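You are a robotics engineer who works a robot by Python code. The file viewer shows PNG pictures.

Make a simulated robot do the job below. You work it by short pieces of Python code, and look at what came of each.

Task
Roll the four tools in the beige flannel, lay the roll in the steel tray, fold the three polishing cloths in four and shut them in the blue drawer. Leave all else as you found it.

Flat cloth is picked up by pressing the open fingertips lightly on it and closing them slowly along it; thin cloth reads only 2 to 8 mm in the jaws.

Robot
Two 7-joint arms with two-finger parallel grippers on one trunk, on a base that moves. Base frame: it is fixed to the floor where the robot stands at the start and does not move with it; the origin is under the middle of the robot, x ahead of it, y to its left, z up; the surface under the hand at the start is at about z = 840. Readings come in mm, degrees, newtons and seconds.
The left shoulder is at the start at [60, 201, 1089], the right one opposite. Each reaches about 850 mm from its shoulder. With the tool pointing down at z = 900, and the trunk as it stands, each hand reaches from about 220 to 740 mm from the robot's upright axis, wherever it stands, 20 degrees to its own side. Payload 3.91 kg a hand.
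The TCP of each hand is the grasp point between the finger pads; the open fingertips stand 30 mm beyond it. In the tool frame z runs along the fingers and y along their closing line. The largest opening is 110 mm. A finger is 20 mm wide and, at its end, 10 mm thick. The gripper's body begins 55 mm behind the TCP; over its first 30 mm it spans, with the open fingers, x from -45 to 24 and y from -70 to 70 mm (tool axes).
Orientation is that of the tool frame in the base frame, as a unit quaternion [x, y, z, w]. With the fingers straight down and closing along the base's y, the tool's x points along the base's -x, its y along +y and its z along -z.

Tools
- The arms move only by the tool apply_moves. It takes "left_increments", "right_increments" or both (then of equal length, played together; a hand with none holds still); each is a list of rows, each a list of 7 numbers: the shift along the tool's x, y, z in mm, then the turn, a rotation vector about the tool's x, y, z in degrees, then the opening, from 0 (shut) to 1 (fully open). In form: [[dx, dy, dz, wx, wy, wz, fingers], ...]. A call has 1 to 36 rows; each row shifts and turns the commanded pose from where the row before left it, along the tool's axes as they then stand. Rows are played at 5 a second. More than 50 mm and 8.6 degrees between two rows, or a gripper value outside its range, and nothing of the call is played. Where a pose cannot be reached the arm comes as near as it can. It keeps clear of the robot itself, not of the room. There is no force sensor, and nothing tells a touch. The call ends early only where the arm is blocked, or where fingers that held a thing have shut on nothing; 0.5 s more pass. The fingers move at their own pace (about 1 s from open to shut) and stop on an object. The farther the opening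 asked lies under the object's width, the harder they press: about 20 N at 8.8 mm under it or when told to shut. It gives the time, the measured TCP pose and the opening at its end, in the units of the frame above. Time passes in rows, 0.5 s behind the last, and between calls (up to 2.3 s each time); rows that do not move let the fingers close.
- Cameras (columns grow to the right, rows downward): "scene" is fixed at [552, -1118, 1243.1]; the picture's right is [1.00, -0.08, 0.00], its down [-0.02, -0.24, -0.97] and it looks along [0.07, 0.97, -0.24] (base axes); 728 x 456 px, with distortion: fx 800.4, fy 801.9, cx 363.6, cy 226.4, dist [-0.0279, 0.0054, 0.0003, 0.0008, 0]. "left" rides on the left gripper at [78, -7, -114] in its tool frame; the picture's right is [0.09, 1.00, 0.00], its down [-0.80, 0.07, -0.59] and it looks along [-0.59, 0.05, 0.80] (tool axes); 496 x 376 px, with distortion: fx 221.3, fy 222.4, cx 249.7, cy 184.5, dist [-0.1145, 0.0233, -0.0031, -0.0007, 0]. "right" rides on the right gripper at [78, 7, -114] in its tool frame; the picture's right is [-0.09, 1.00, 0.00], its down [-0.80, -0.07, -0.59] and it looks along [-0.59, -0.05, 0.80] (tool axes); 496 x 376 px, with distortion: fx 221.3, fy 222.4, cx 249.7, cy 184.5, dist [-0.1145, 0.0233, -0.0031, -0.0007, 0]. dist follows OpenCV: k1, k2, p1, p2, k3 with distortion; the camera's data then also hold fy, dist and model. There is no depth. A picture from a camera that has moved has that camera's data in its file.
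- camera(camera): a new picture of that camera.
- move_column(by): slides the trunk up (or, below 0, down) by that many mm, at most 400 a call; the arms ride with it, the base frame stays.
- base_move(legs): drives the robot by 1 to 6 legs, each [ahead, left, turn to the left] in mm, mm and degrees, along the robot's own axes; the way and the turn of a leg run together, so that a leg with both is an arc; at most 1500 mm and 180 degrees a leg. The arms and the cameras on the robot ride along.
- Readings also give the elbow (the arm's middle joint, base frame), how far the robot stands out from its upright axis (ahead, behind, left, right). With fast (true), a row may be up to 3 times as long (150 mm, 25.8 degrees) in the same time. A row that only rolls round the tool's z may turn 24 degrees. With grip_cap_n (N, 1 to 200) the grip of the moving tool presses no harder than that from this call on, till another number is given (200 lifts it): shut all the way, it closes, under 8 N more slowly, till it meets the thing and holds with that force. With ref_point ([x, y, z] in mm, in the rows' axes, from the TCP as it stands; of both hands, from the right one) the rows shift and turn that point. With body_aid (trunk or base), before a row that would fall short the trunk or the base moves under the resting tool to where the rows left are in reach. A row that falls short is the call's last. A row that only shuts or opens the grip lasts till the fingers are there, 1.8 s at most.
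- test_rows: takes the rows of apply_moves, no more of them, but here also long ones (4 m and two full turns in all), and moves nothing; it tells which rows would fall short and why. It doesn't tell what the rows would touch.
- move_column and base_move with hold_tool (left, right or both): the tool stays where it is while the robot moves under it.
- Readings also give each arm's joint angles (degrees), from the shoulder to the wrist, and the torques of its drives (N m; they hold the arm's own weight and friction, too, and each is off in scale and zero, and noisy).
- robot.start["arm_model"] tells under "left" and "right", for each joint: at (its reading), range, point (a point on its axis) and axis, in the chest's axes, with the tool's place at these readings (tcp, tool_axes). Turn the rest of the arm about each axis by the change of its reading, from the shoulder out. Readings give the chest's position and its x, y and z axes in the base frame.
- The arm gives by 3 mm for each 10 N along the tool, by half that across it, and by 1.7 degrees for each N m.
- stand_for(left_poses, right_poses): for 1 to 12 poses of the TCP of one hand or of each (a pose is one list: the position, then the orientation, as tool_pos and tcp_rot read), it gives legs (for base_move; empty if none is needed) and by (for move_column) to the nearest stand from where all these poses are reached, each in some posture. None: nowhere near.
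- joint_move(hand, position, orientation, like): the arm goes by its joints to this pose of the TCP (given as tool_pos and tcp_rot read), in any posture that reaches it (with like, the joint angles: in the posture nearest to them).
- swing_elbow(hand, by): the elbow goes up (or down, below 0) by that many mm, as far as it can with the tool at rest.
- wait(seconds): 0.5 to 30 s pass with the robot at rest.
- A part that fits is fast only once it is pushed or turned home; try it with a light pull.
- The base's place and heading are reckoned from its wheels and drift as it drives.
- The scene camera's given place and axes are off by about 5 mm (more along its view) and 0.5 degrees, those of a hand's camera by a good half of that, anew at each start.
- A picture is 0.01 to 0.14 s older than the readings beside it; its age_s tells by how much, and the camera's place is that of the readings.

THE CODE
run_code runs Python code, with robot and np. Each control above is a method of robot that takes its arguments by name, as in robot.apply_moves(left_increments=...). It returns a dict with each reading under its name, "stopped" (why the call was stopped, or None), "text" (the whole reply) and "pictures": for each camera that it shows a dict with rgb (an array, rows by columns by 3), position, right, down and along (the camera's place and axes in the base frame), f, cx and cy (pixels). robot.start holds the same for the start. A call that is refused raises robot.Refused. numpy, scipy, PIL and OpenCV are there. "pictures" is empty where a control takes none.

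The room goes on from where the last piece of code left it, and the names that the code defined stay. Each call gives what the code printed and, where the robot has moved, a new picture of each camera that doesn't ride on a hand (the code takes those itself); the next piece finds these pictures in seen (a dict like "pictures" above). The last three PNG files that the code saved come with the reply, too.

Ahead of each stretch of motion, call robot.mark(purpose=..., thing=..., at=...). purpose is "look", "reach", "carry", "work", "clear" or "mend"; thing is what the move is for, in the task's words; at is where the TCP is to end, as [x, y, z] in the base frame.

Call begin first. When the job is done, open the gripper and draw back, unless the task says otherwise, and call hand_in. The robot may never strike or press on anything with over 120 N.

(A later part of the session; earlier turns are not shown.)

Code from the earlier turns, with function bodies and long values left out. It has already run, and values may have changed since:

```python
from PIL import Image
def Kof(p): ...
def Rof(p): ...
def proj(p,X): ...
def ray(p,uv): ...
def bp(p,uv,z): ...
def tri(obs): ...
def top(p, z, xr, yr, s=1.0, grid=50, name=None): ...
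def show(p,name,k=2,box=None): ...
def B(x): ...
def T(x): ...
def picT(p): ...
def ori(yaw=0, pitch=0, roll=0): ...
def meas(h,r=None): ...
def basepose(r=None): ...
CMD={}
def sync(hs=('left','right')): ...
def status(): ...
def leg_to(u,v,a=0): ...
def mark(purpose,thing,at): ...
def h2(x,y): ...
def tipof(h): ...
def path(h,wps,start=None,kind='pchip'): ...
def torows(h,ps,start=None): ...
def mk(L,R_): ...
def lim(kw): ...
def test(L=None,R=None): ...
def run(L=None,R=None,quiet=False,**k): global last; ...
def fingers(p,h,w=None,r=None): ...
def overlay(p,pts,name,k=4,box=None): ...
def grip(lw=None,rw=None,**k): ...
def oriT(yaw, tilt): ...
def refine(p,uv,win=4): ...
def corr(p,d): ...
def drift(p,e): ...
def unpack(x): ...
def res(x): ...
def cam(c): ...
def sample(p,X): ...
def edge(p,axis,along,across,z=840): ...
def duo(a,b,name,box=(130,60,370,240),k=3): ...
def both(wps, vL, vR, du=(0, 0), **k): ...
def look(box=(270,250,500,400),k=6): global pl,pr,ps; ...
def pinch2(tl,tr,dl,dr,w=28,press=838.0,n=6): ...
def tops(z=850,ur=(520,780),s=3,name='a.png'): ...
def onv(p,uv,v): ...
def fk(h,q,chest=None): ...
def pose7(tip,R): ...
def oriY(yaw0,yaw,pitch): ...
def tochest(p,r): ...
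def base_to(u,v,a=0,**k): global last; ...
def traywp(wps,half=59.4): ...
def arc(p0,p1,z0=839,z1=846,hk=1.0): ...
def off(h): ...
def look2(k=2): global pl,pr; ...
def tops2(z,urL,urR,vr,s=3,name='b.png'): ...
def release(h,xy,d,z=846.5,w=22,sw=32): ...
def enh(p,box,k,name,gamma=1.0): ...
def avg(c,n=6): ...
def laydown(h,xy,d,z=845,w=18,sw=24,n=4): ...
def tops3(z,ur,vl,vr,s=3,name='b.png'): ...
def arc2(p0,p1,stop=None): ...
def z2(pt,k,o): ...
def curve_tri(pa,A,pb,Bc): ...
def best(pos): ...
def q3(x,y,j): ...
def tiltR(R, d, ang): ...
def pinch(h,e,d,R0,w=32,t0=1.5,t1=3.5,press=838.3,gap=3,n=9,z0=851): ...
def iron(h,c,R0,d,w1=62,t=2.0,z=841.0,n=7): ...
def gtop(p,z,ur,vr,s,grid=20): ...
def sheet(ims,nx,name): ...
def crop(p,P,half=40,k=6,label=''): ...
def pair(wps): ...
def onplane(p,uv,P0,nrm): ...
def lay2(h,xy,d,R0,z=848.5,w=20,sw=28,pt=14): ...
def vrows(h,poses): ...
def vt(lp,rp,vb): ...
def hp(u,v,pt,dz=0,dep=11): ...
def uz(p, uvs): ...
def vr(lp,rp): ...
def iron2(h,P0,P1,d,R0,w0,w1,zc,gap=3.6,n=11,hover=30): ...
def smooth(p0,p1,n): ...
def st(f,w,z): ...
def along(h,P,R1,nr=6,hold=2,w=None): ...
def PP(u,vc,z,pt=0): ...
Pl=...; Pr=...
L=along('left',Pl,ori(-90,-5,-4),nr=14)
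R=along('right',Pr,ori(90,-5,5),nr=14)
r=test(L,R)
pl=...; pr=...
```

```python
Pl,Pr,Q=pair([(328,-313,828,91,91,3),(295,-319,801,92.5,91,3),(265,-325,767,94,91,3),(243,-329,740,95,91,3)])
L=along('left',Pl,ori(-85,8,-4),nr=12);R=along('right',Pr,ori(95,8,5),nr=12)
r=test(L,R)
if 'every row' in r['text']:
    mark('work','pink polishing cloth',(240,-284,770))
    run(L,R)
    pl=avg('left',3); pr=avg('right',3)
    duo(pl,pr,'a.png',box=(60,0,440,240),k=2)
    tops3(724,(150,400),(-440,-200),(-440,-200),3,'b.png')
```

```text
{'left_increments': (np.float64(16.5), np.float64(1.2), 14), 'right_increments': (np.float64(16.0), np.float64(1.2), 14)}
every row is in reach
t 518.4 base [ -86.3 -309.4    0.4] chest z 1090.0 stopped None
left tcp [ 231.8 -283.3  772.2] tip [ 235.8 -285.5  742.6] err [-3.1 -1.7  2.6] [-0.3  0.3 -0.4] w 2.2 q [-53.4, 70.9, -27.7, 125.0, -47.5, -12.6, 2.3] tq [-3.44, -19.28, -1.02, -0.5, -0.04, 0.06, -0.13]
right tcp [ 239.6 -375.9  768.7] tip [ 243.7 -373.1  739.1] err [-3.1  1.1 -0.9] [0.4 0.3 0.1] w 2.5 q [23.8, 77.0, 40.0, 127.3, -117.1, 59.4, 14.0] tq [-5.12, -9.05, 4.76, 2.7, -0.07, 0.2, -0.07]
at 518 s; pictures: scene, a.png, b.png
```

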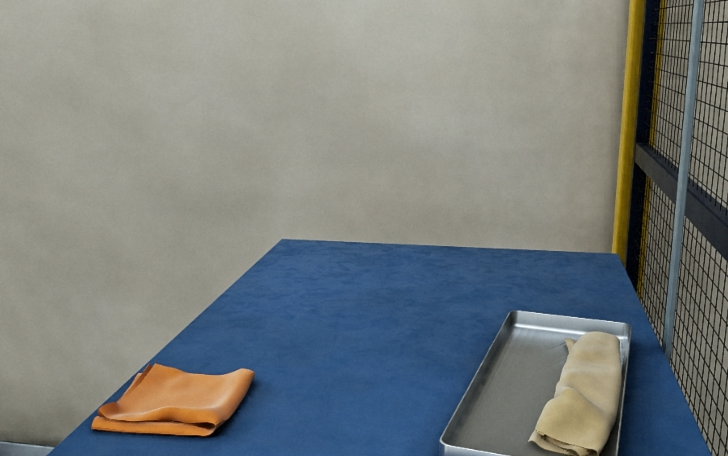

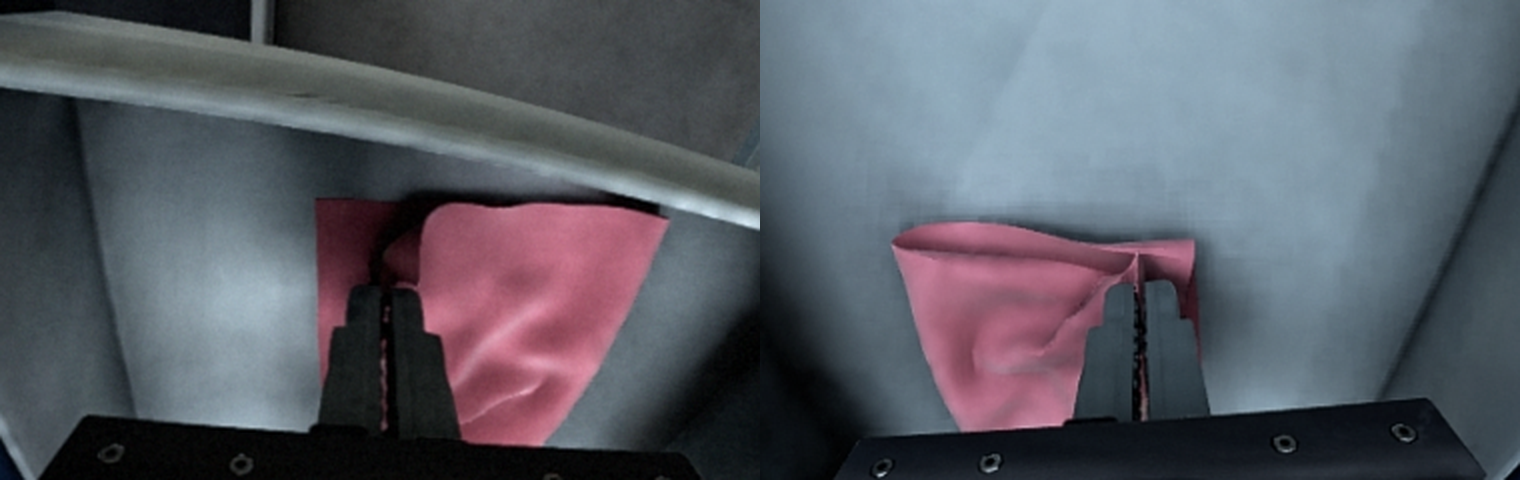

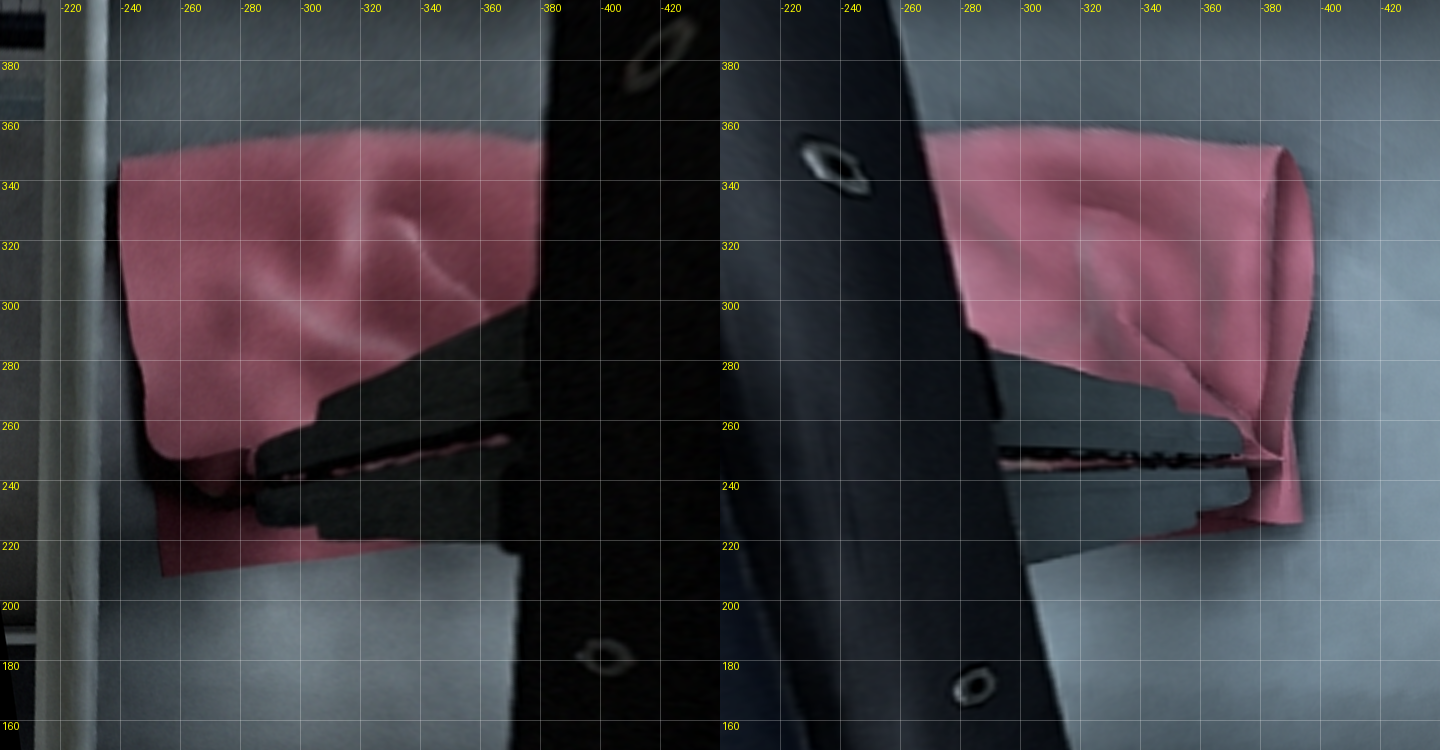

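```python
def rel(h,c,z,yaw,roll):
    c=np.array(c,float); dd=np.array([-.996,-.087])
    return path(h,[((*c,z),ori(yaw,8,roll),0,3),((*(c+dd*8),z),ori(yaw,2,roll),20,3),(None,None,20,1),((*(c+dd*27),z),ori(yaw,-3,roll),20,4),((*(c+dd*27),z+35),None,26,2),((c[0]+10,c[1],835),ori(yaw,0,roll),50,4),(None,None,None,1)])
L=rel('left',(234,-284.5),723.3,-85,-4); R=rel('right',(241,-375),726.8,95,5)
r=test(L,R)
if 'every row' in r['text']:
    mark('clear','pink polishing cloth',(244,-284,865))
    run(L,R)
    pl=avg('left',3); pr=avg('right',3)
    duo(pl,pr,'a.png',box=(100,20,400,240),k=3)
    tops3(724,(150,400),(-440,-200),(-440,-200),3,'b.png')
```

```text
{'left_increments': (np.float64(28.1), np.float64(2.0), 18), 'right_increments': (np.float64(27.0), np.float64(2.0), 18)}
every row is in reach
t 522.4 base [ -86.3 -309.4    0.4] chest z 1089.6 stopped None
left tcp [ 242.  -283.3  867.6] tip [ 241.7 -285.6  837.7] err [-2.  -0.9  2.7] [-0.3  0.6 -0.3] w 50.5 q [-20.1, 46.3, 9.1, 122.7, -48.2, 27.7, -12.4] tq [-5.18, -17.38, 1.41, -2.06, 0.1, -0.18, -0.11]
right tcp [ 248.6 -376.5  863.4] tip [ 248.5 -373.6  833.5] err [-2.4  1.2 -1.5] [0.5 0.2 0.4] w 50.2 q [24.7, 63.2, 54.7, 125.6, -84.6, 61.6, -5.1] tq [-4.76, -8.7, 4.9, 0.28, -0.04, -0.08, 0.01]
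at 522 s; pictures: scene, a.png, b.png
```

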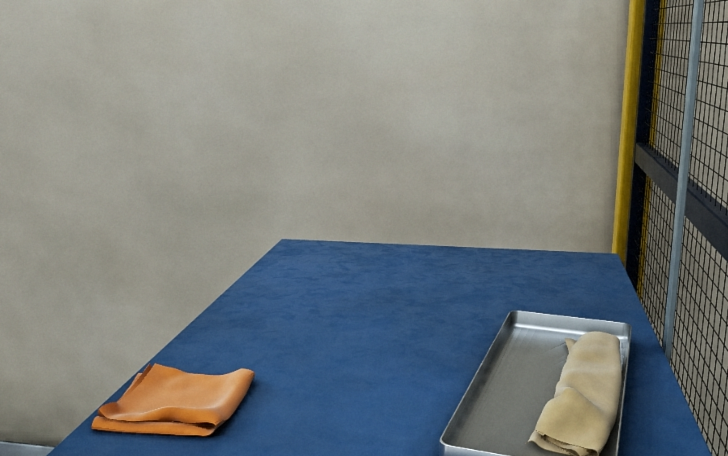

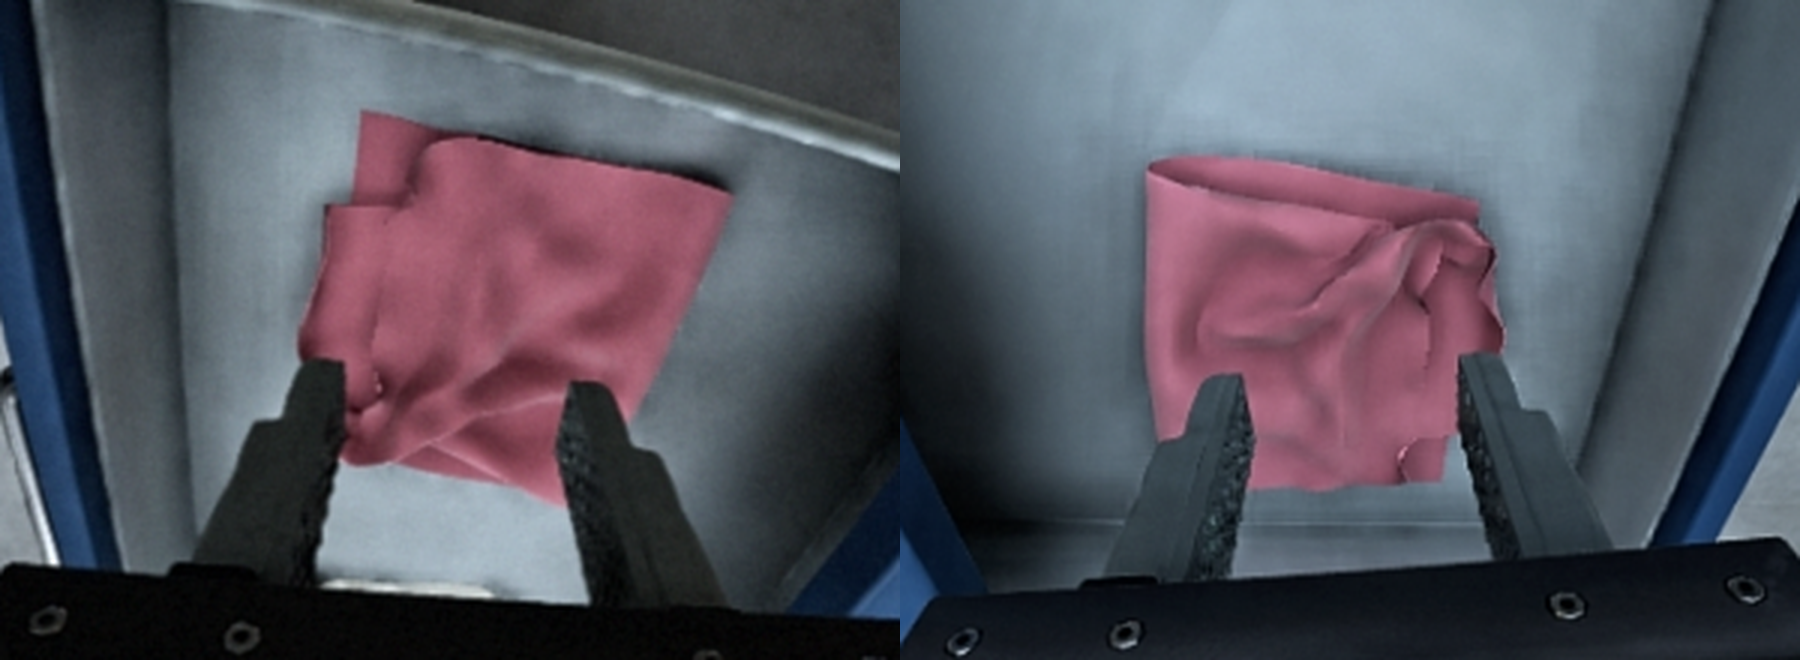

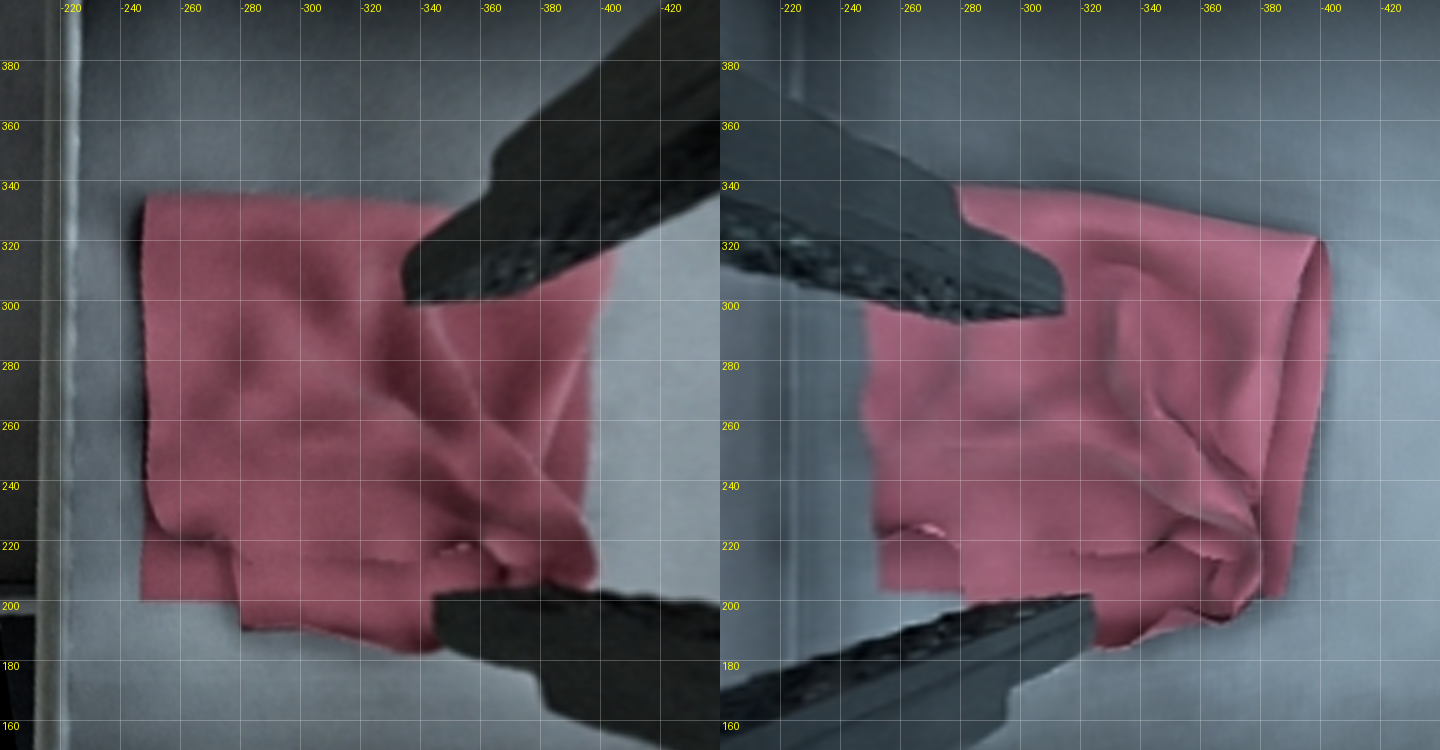

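```python
pl=avg('left',10); pr=avg('right',10)
enh(pl,(190,45,355,195),7,'a.png',0.9)
enh(pr,(170,60,315,195),7,'c.png',0.9)
```

```text
at 522 s; pictures: a.png, c.png
```

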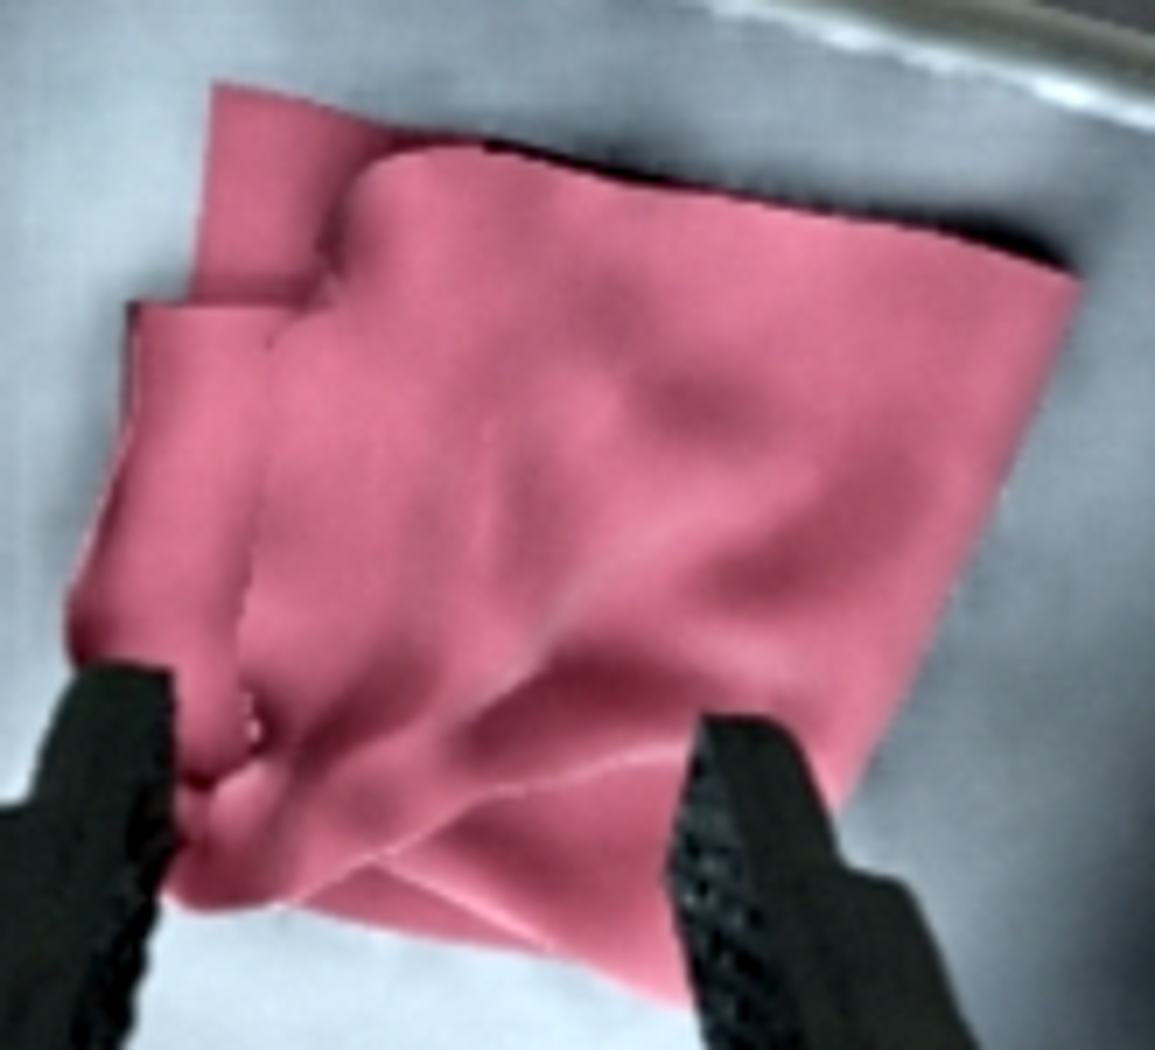

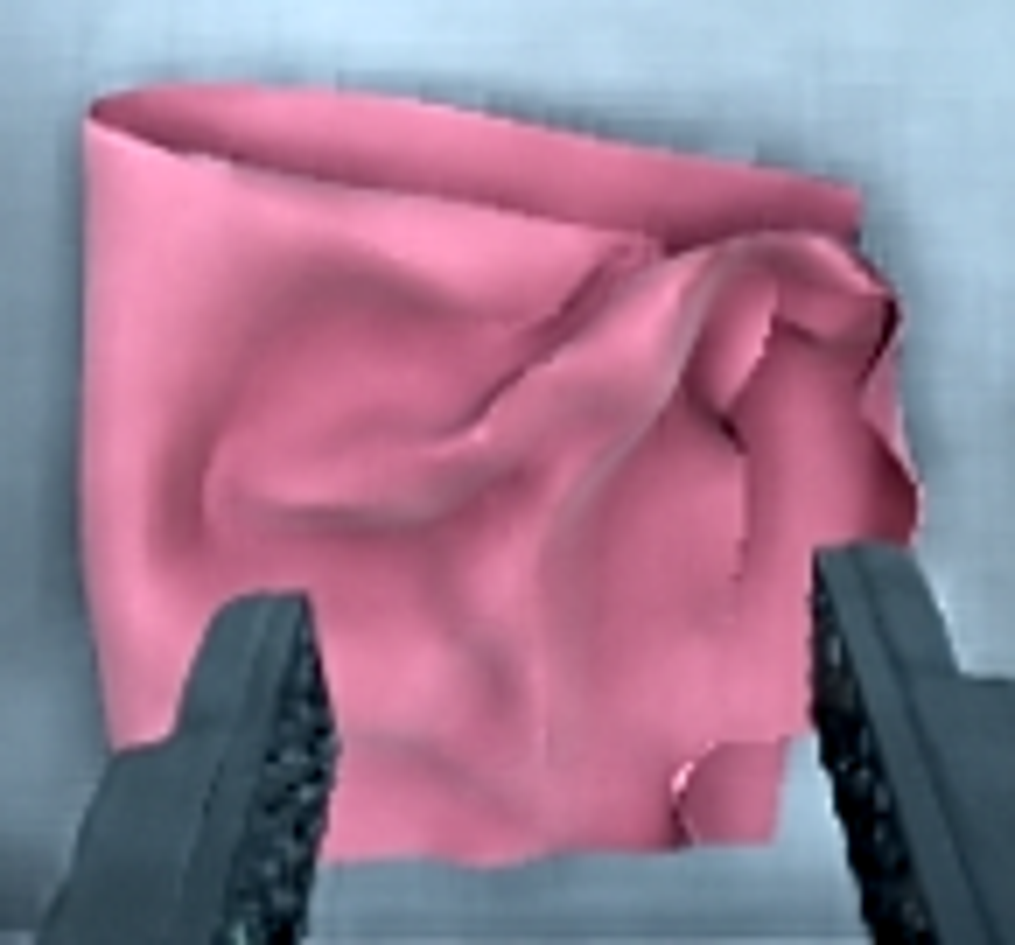

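```python
L=path('left',[((250,-380,850),ori(-90,0,-4),70,5),((255,-470,850),ori(-90,0,-6),90,5),(None,None,None,1)])
R=path('right',[((255,-490,850),ori(90,0,2),70,5),((262,-585,850),ori(90,0,0),90,5),(None,None,None,1)])
r=test(L,R)
print(vr([((215,-490,760),ori(-90,0,0)),((215,-490,720),ori(-90,0,0))],[((290,-590,760),ori(90,0,0)),((290,-590,720),ori(90,0,0))]))
if 'every row' in r['text']:
    mark('mend','white polishing cloth',(262,-585,880))
    run(L,R)
    pl=avg('left',8); pr=avg('right',8)
    duo(pl,pr,'a.png',box=(100,20,400,240),k=3)
    tops3(724,(130,380),(-670,-430),(-670,-430),3,'b.png')
```

```text
{'left_increments': (np.float64(23.6), np.float64(1.0), 11), 'right_increments': (np.float64(25.1), np.float64(1.2), 11)}
every row is in reach
every row is in reach
t 525.5 base [ -86.3 -309.4    0.4] chest z 1090.1 stopped None
left tcp [ 251.9 -468.5  882.6] tip [ 251.8 -471.7  852.8] err [-3.1 -1.6  2.8] [-0.3  0.1 -0.1] w 89.8 q [-35.5, 61.9, 17.8, 96.2, -40.3, 40.9, -9.9] tq [-4.77, -22.52, 2.45, -4.12, 0.01, -0.12, -0.05]
right tcp [ 260.6 -583.4  878.2] tip [ 260.6 -583.1  848.2] err [-1.4  1.6 -1.8] [0.5 0.1 0.2] w 90.2 q [61.3, 44.6, 59.5, 126.6, -77.1, 58.6, -39.6] tq [-3.33, -8.45, 4.51, -1.06, 0.03, 0.17, -0.03]
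at 525 s; pictures: scene, a.png, b.png
```

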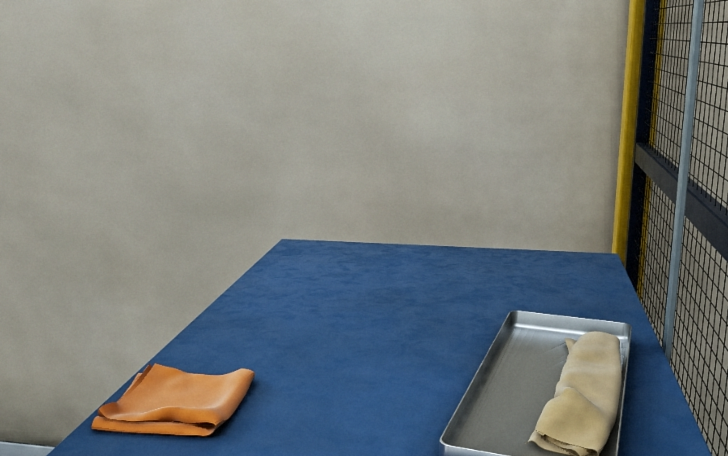

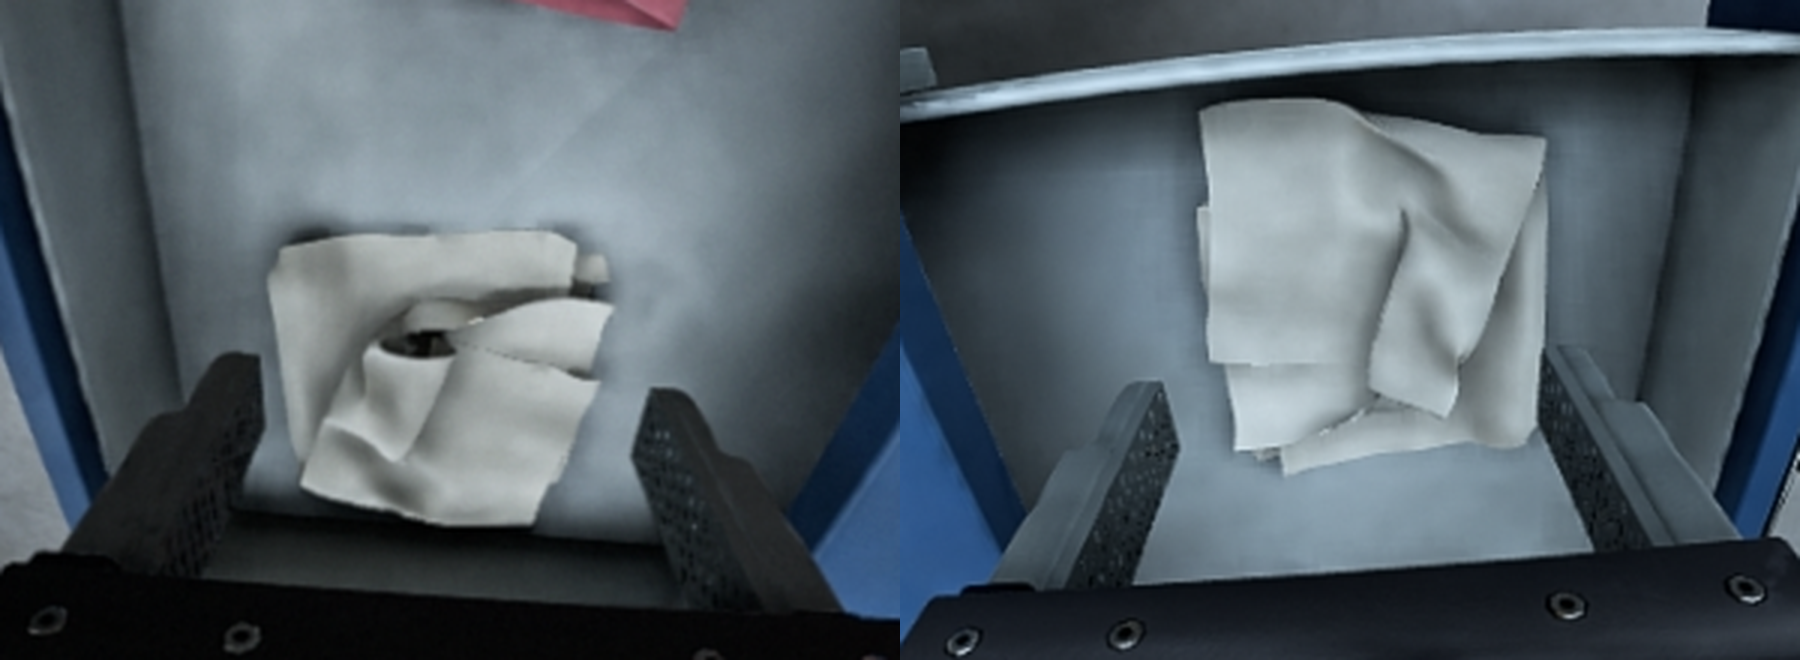

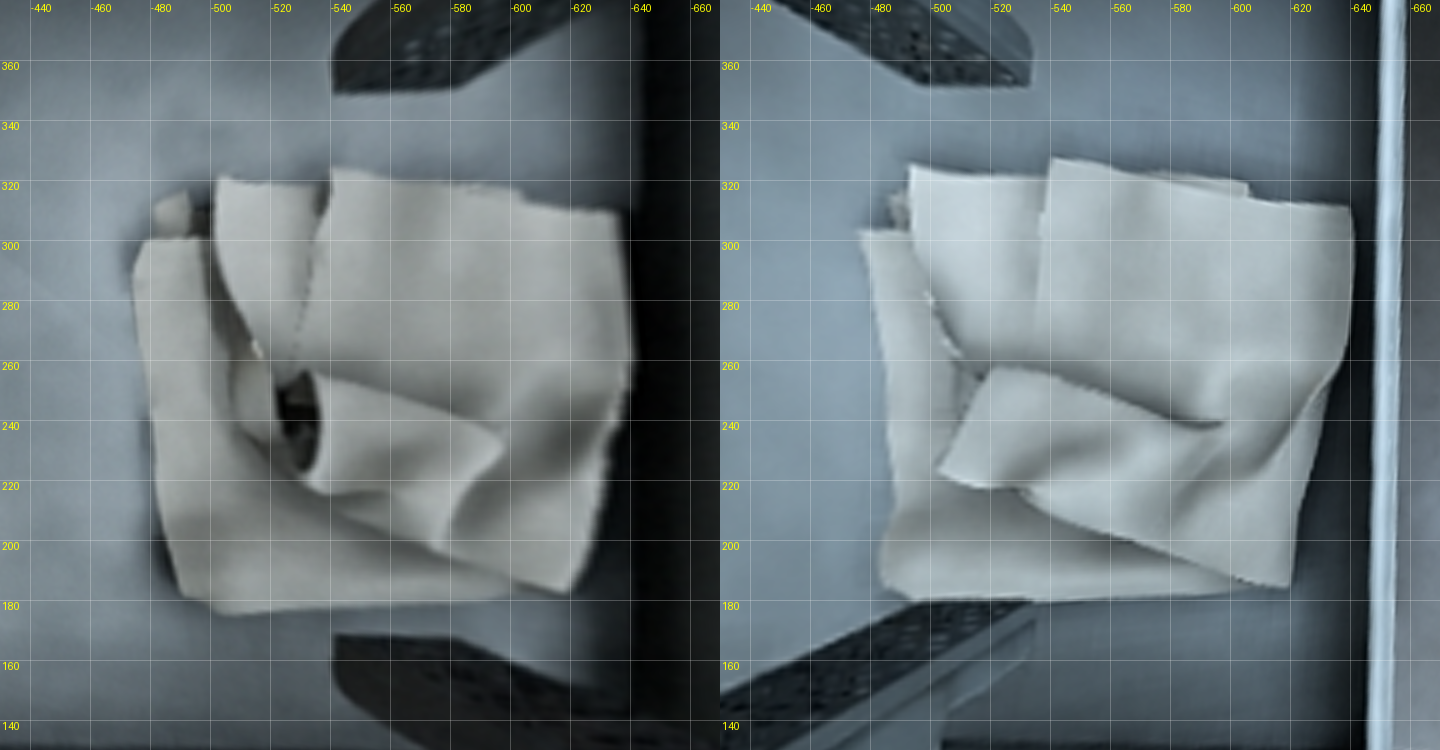

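```python
a=top(pl,840,(340,420),(-640,-430),4,grid=10); b=top(pr,840,(340,420),(-680,-470),4,grid=10)
I=Image.new('RGB',(a.size[0]*2,a.size[1]));I.paste(a,(0,0));I.paste(b,(a.size[0],0));I.save('e.png')
def o3(h): return CMD[h][0]-meas(h)[0]
oL,oR=o3('left'),o3('right'); print(oL,oR)
Rp=ori(-90,0,-38)
L=path('left',[(np.array([247,-478,790])+oL,ori(-90,0,-28),20,4),(np.array([245,-492,742])+oL,Rp,2,3),(np.array([245,-494,723.6])+oL,Rp,2,3),(None,None,None,1)])
R=path('right',[(np.array([290,-565,790])+oR,ori(90,1,0),40,4),(np.array([302,-554,745])+oR,ori(90,1,0),24,4),(np.array([302,-554,738])+oR,None,24,2),(None,None,None,1)])
r=test(L,R)
print(vr([(L[-1][0]+30*Rp[:,2],Rp)],[((302,-554,722),ori(90,1,0)),((300,-512,728),ori(90,1,14))]))
```

```text
[ 3.1  1.6 -2.8] [ 1.4 -1.6  1.8]
{'left_increments': (np.float64(19.1), np.float64(5.5), 11), 'right_increments': (np.float64(19.0), np.float64(0.2), 11)}
every row is in reach
every row is in reach
at 525 s; pictures: scene, e.png
```

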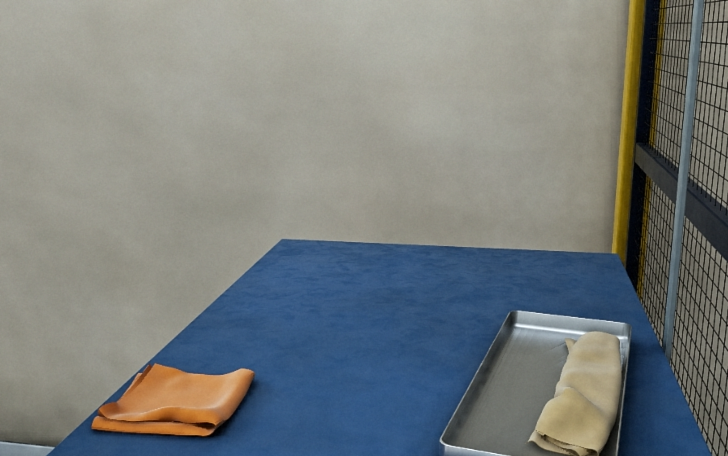

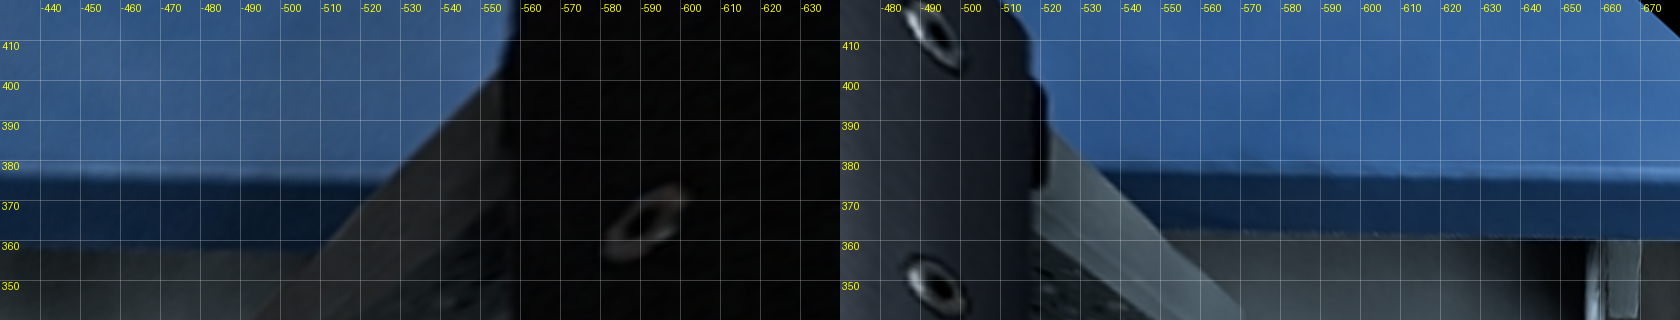

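```python
R=path('right',[(np.array([288,-566,790])+oR,ori(90,1,0),40,4),(np.array([298.5,-554,748])+oR,ori(90,1,0),24,4),(np.array([298.5,-554,738])+oR,None,24,2),(None,None,None,1)])
mark('mend','white polishing cloth',(299,-554,768))
run(L,R)
pl=avg('left',6); pr=avg('right',6)
duo(pl,pr,'a.png',box=(60,0,440,240),k=2)
tops3(724,(160,350),(-660,-450),(-660,-450),3,'b.png')
```

```text
t 528.0 base [ -86.3 -309.4    0.4] chest z 1087.8 stopped None
left tcp [ 244.7 -476.7  750.3] tip [ 244.5 -495.3  726.8] err [-3.5 -2.8  5.8] [-0.4  0.  -0.5] w 0.0 q [-29.1, 79.1, 2.2, 103.8, -50.5, -18.2, -11.1] tq [-4.81, -17.97, 1.0, -1.06, -0.03, 0.11, -0.07]
right tcp [ 297.7 -552.9  768. ] tip [ 298.2 -552.7  738. ] err [-1.7  2.7 -1.8] [ 0.4 -0.   0.2] w 24.0 q [50.4, 64.2, 44.6, 117.0, -97.2, 55.8, -27.8] tq [-4.39, -9.93, 4.82, 1.5, -0.03, 0.09, -0.05]
at 528 s; pictures: scene, a.png, b.png
```

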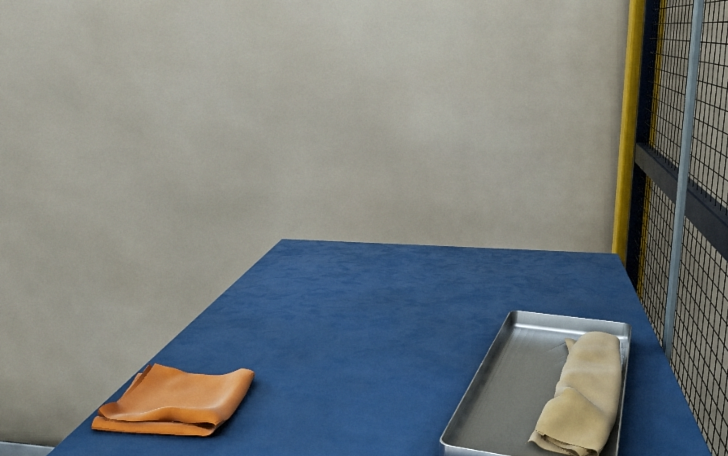

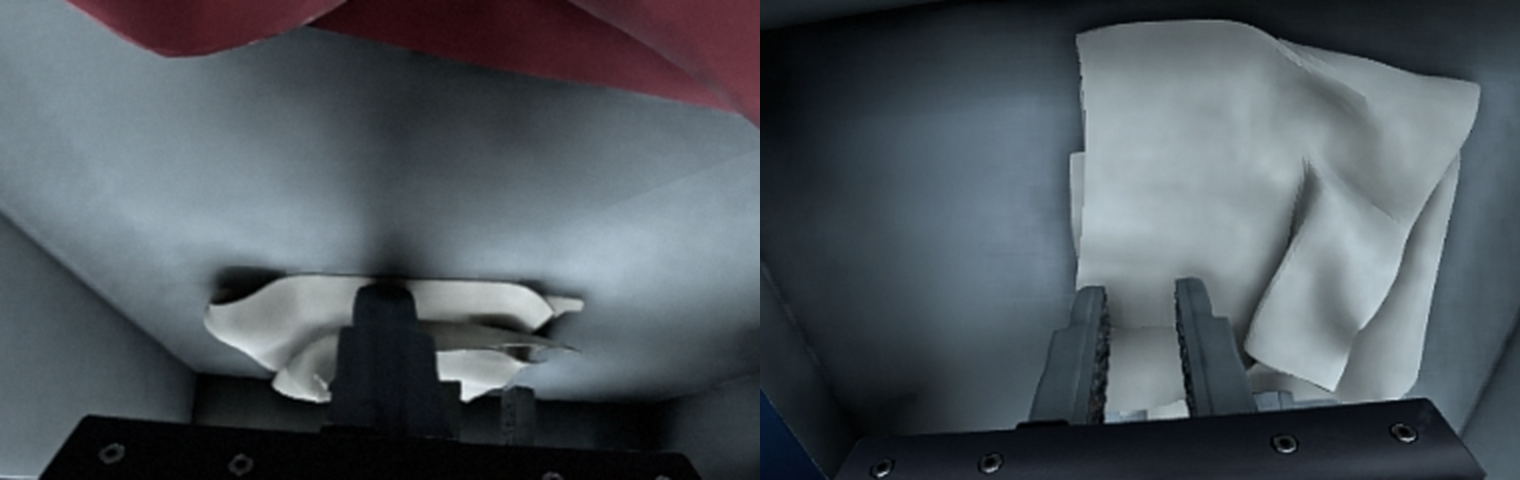

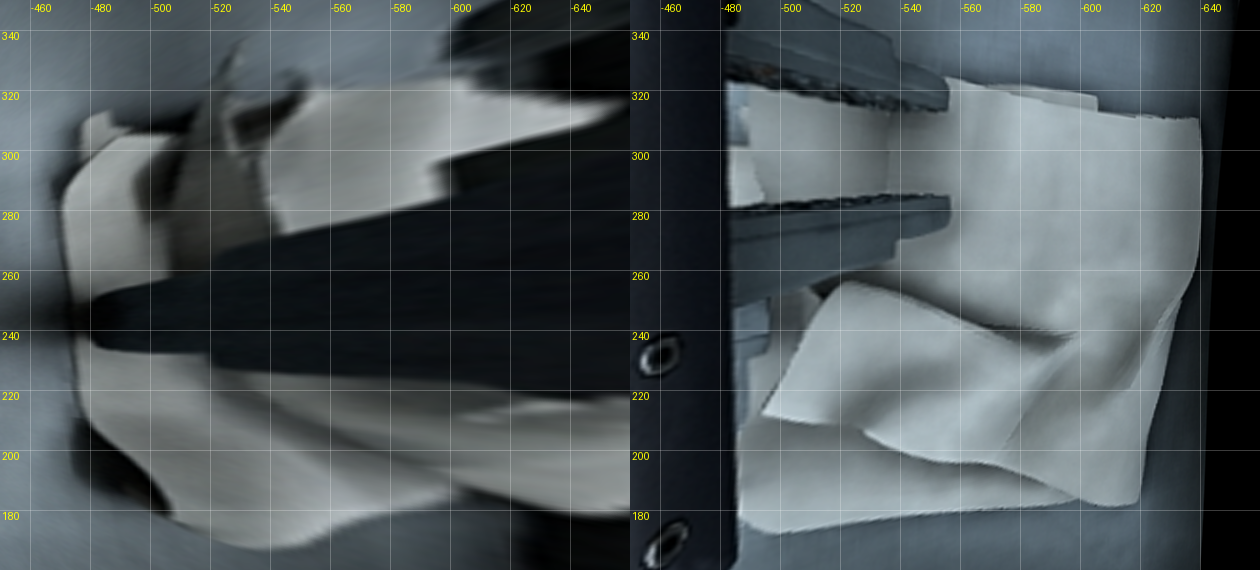

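```python
oR=o3('right')
R=path('right',[(np.array([298.5,-552,727])+oR,ori(90,0,0),24,2),(np.array([298.5,-552,722.6])+oR,None,24,2),(None,None,None,1)])
R+=path('right',[(None,None,0,8),(None,None,0,2)],start=R[-1],kind='lin')
R+=path('right',[(np.array([298.5,-551,733])+oR,ori(90,0,4),0,2),(None,None,None,1)],start=R[-1],kind='lin')
run(None,R)
pl=avg('left',6); pr=avg('right',6)
enh(pl,(150,110,380,220),6,'a.png',0.8)
enh(pr,(180,0,440,230),5,'c.png',0.9)
```

```text
t 539.4 base [ -86.3 -309.4    0.4] chest z 1089.6 stopped None
left tcp [ 244.7 -476.9  750.3] tip [ 244.6 -495.5  726.8] err [-3.4 -3.   5.8] [-0.4  0.  -0.5] w 0.0 q [-29.1, 79.4, 2.1, 103.6, -50.5, -18.3, -11.2] tq [-4.72, -17.87, 0.95, -1.05, 0.0, -0.03, -0.14]
right tcp [ 297.5 -553.5  763.1] tip [ 297.6 -551.2  733.2] err [-2.6  2.3 -1.6] [ 0.5 -0.2  0.2] w 0.0 q [53.3, 65.4, 45.6, 115.4, -94.2, 53.4, -33.3] tq [-4.8, -9.49, 4.76, 1.16, -0.07, -0.07, 0.02]
at 539 s; pictures: scene, a.png, c.png
```

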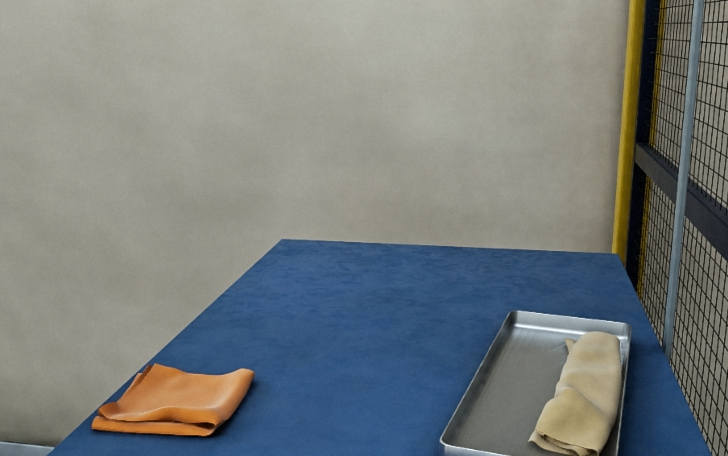

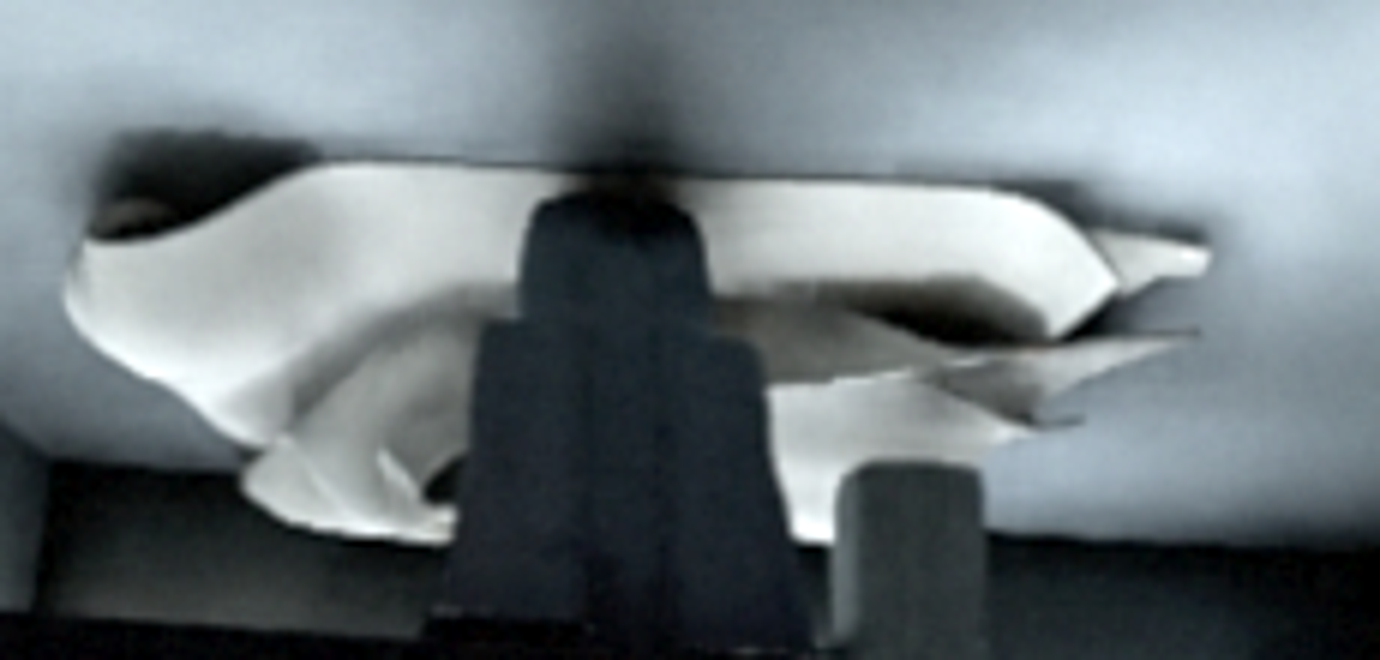

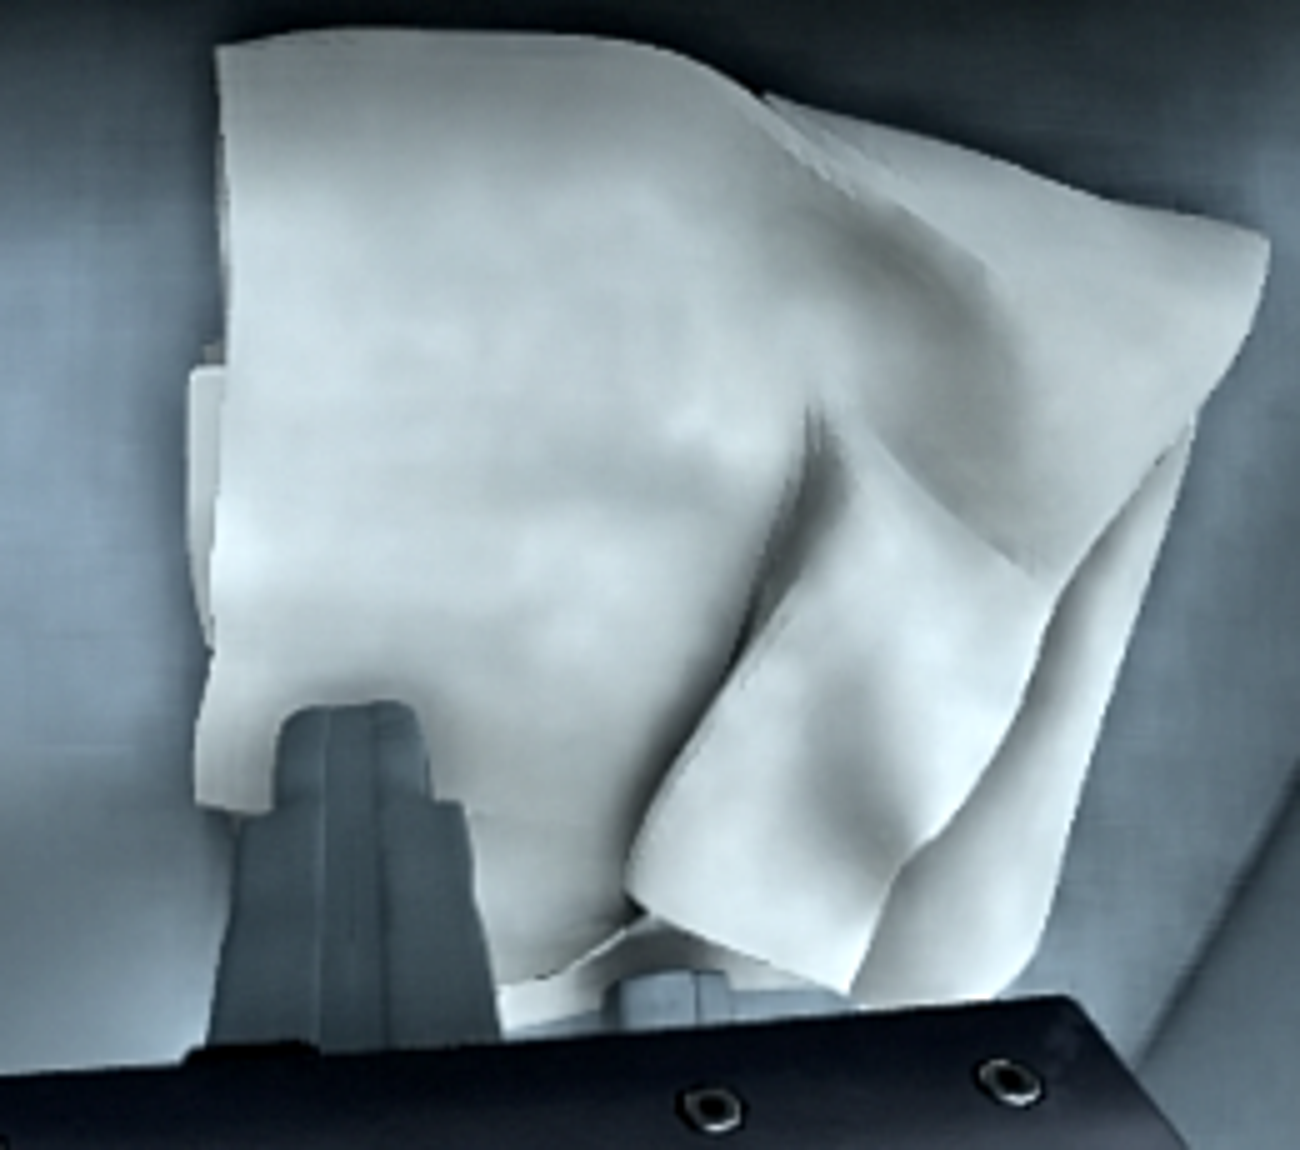

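```python
oR=o3('right')
R=path('right',[(np.array([298.5,-552,730])+oR,ori(90,0,0),26,3),(np.array([298.5,-552,720.2])+oR,None,26,3),(None,None,None,1)])
run(None,R); print(oR,o3('right'))
pl=avg('left',6); pr=avg('right',6)
enh(pl,(150,110,380,220),6,'a.png',0.8)
enh(pr,(180,0,440,230),5,'c.png',0.9)
```

```text
t 540.9 base [ -86.3 -309.4    0.4] chest z 1089.6 stopped None
left tcp [ 244.6 -476.8  750.3] tip [ 244.5 -495.4  726.8] err [-3.5 -2.9  5.8] [-0.4 -0.1 -0.5] w 0.0 q [-29.1, 79.4, 2.1, 103.5, -50.5, -18.3, -11.2] tq [-4.76, -17.85, 1.11, -0.76, -0.02, 0.15, -0.06]
right tcp [ 298.7 -551.6  751.7] tip [ 298.6 -551.4  721.7] err [-2.4  2.7 -0.1] [0.4 0.1 0.2] w 26.0 q [49.6, 67.0, 42.7, 114.6, -97.9, 55.6, -28.3] tq [-3.73, -9.52, 4.06, 0.47, -0.14, 0.05, -0.09]
[ 2.6 -2.3  1.6] [ 2.4 -2.7  0.1]
at 541 s; pictures: scene, a.png, c.png
```

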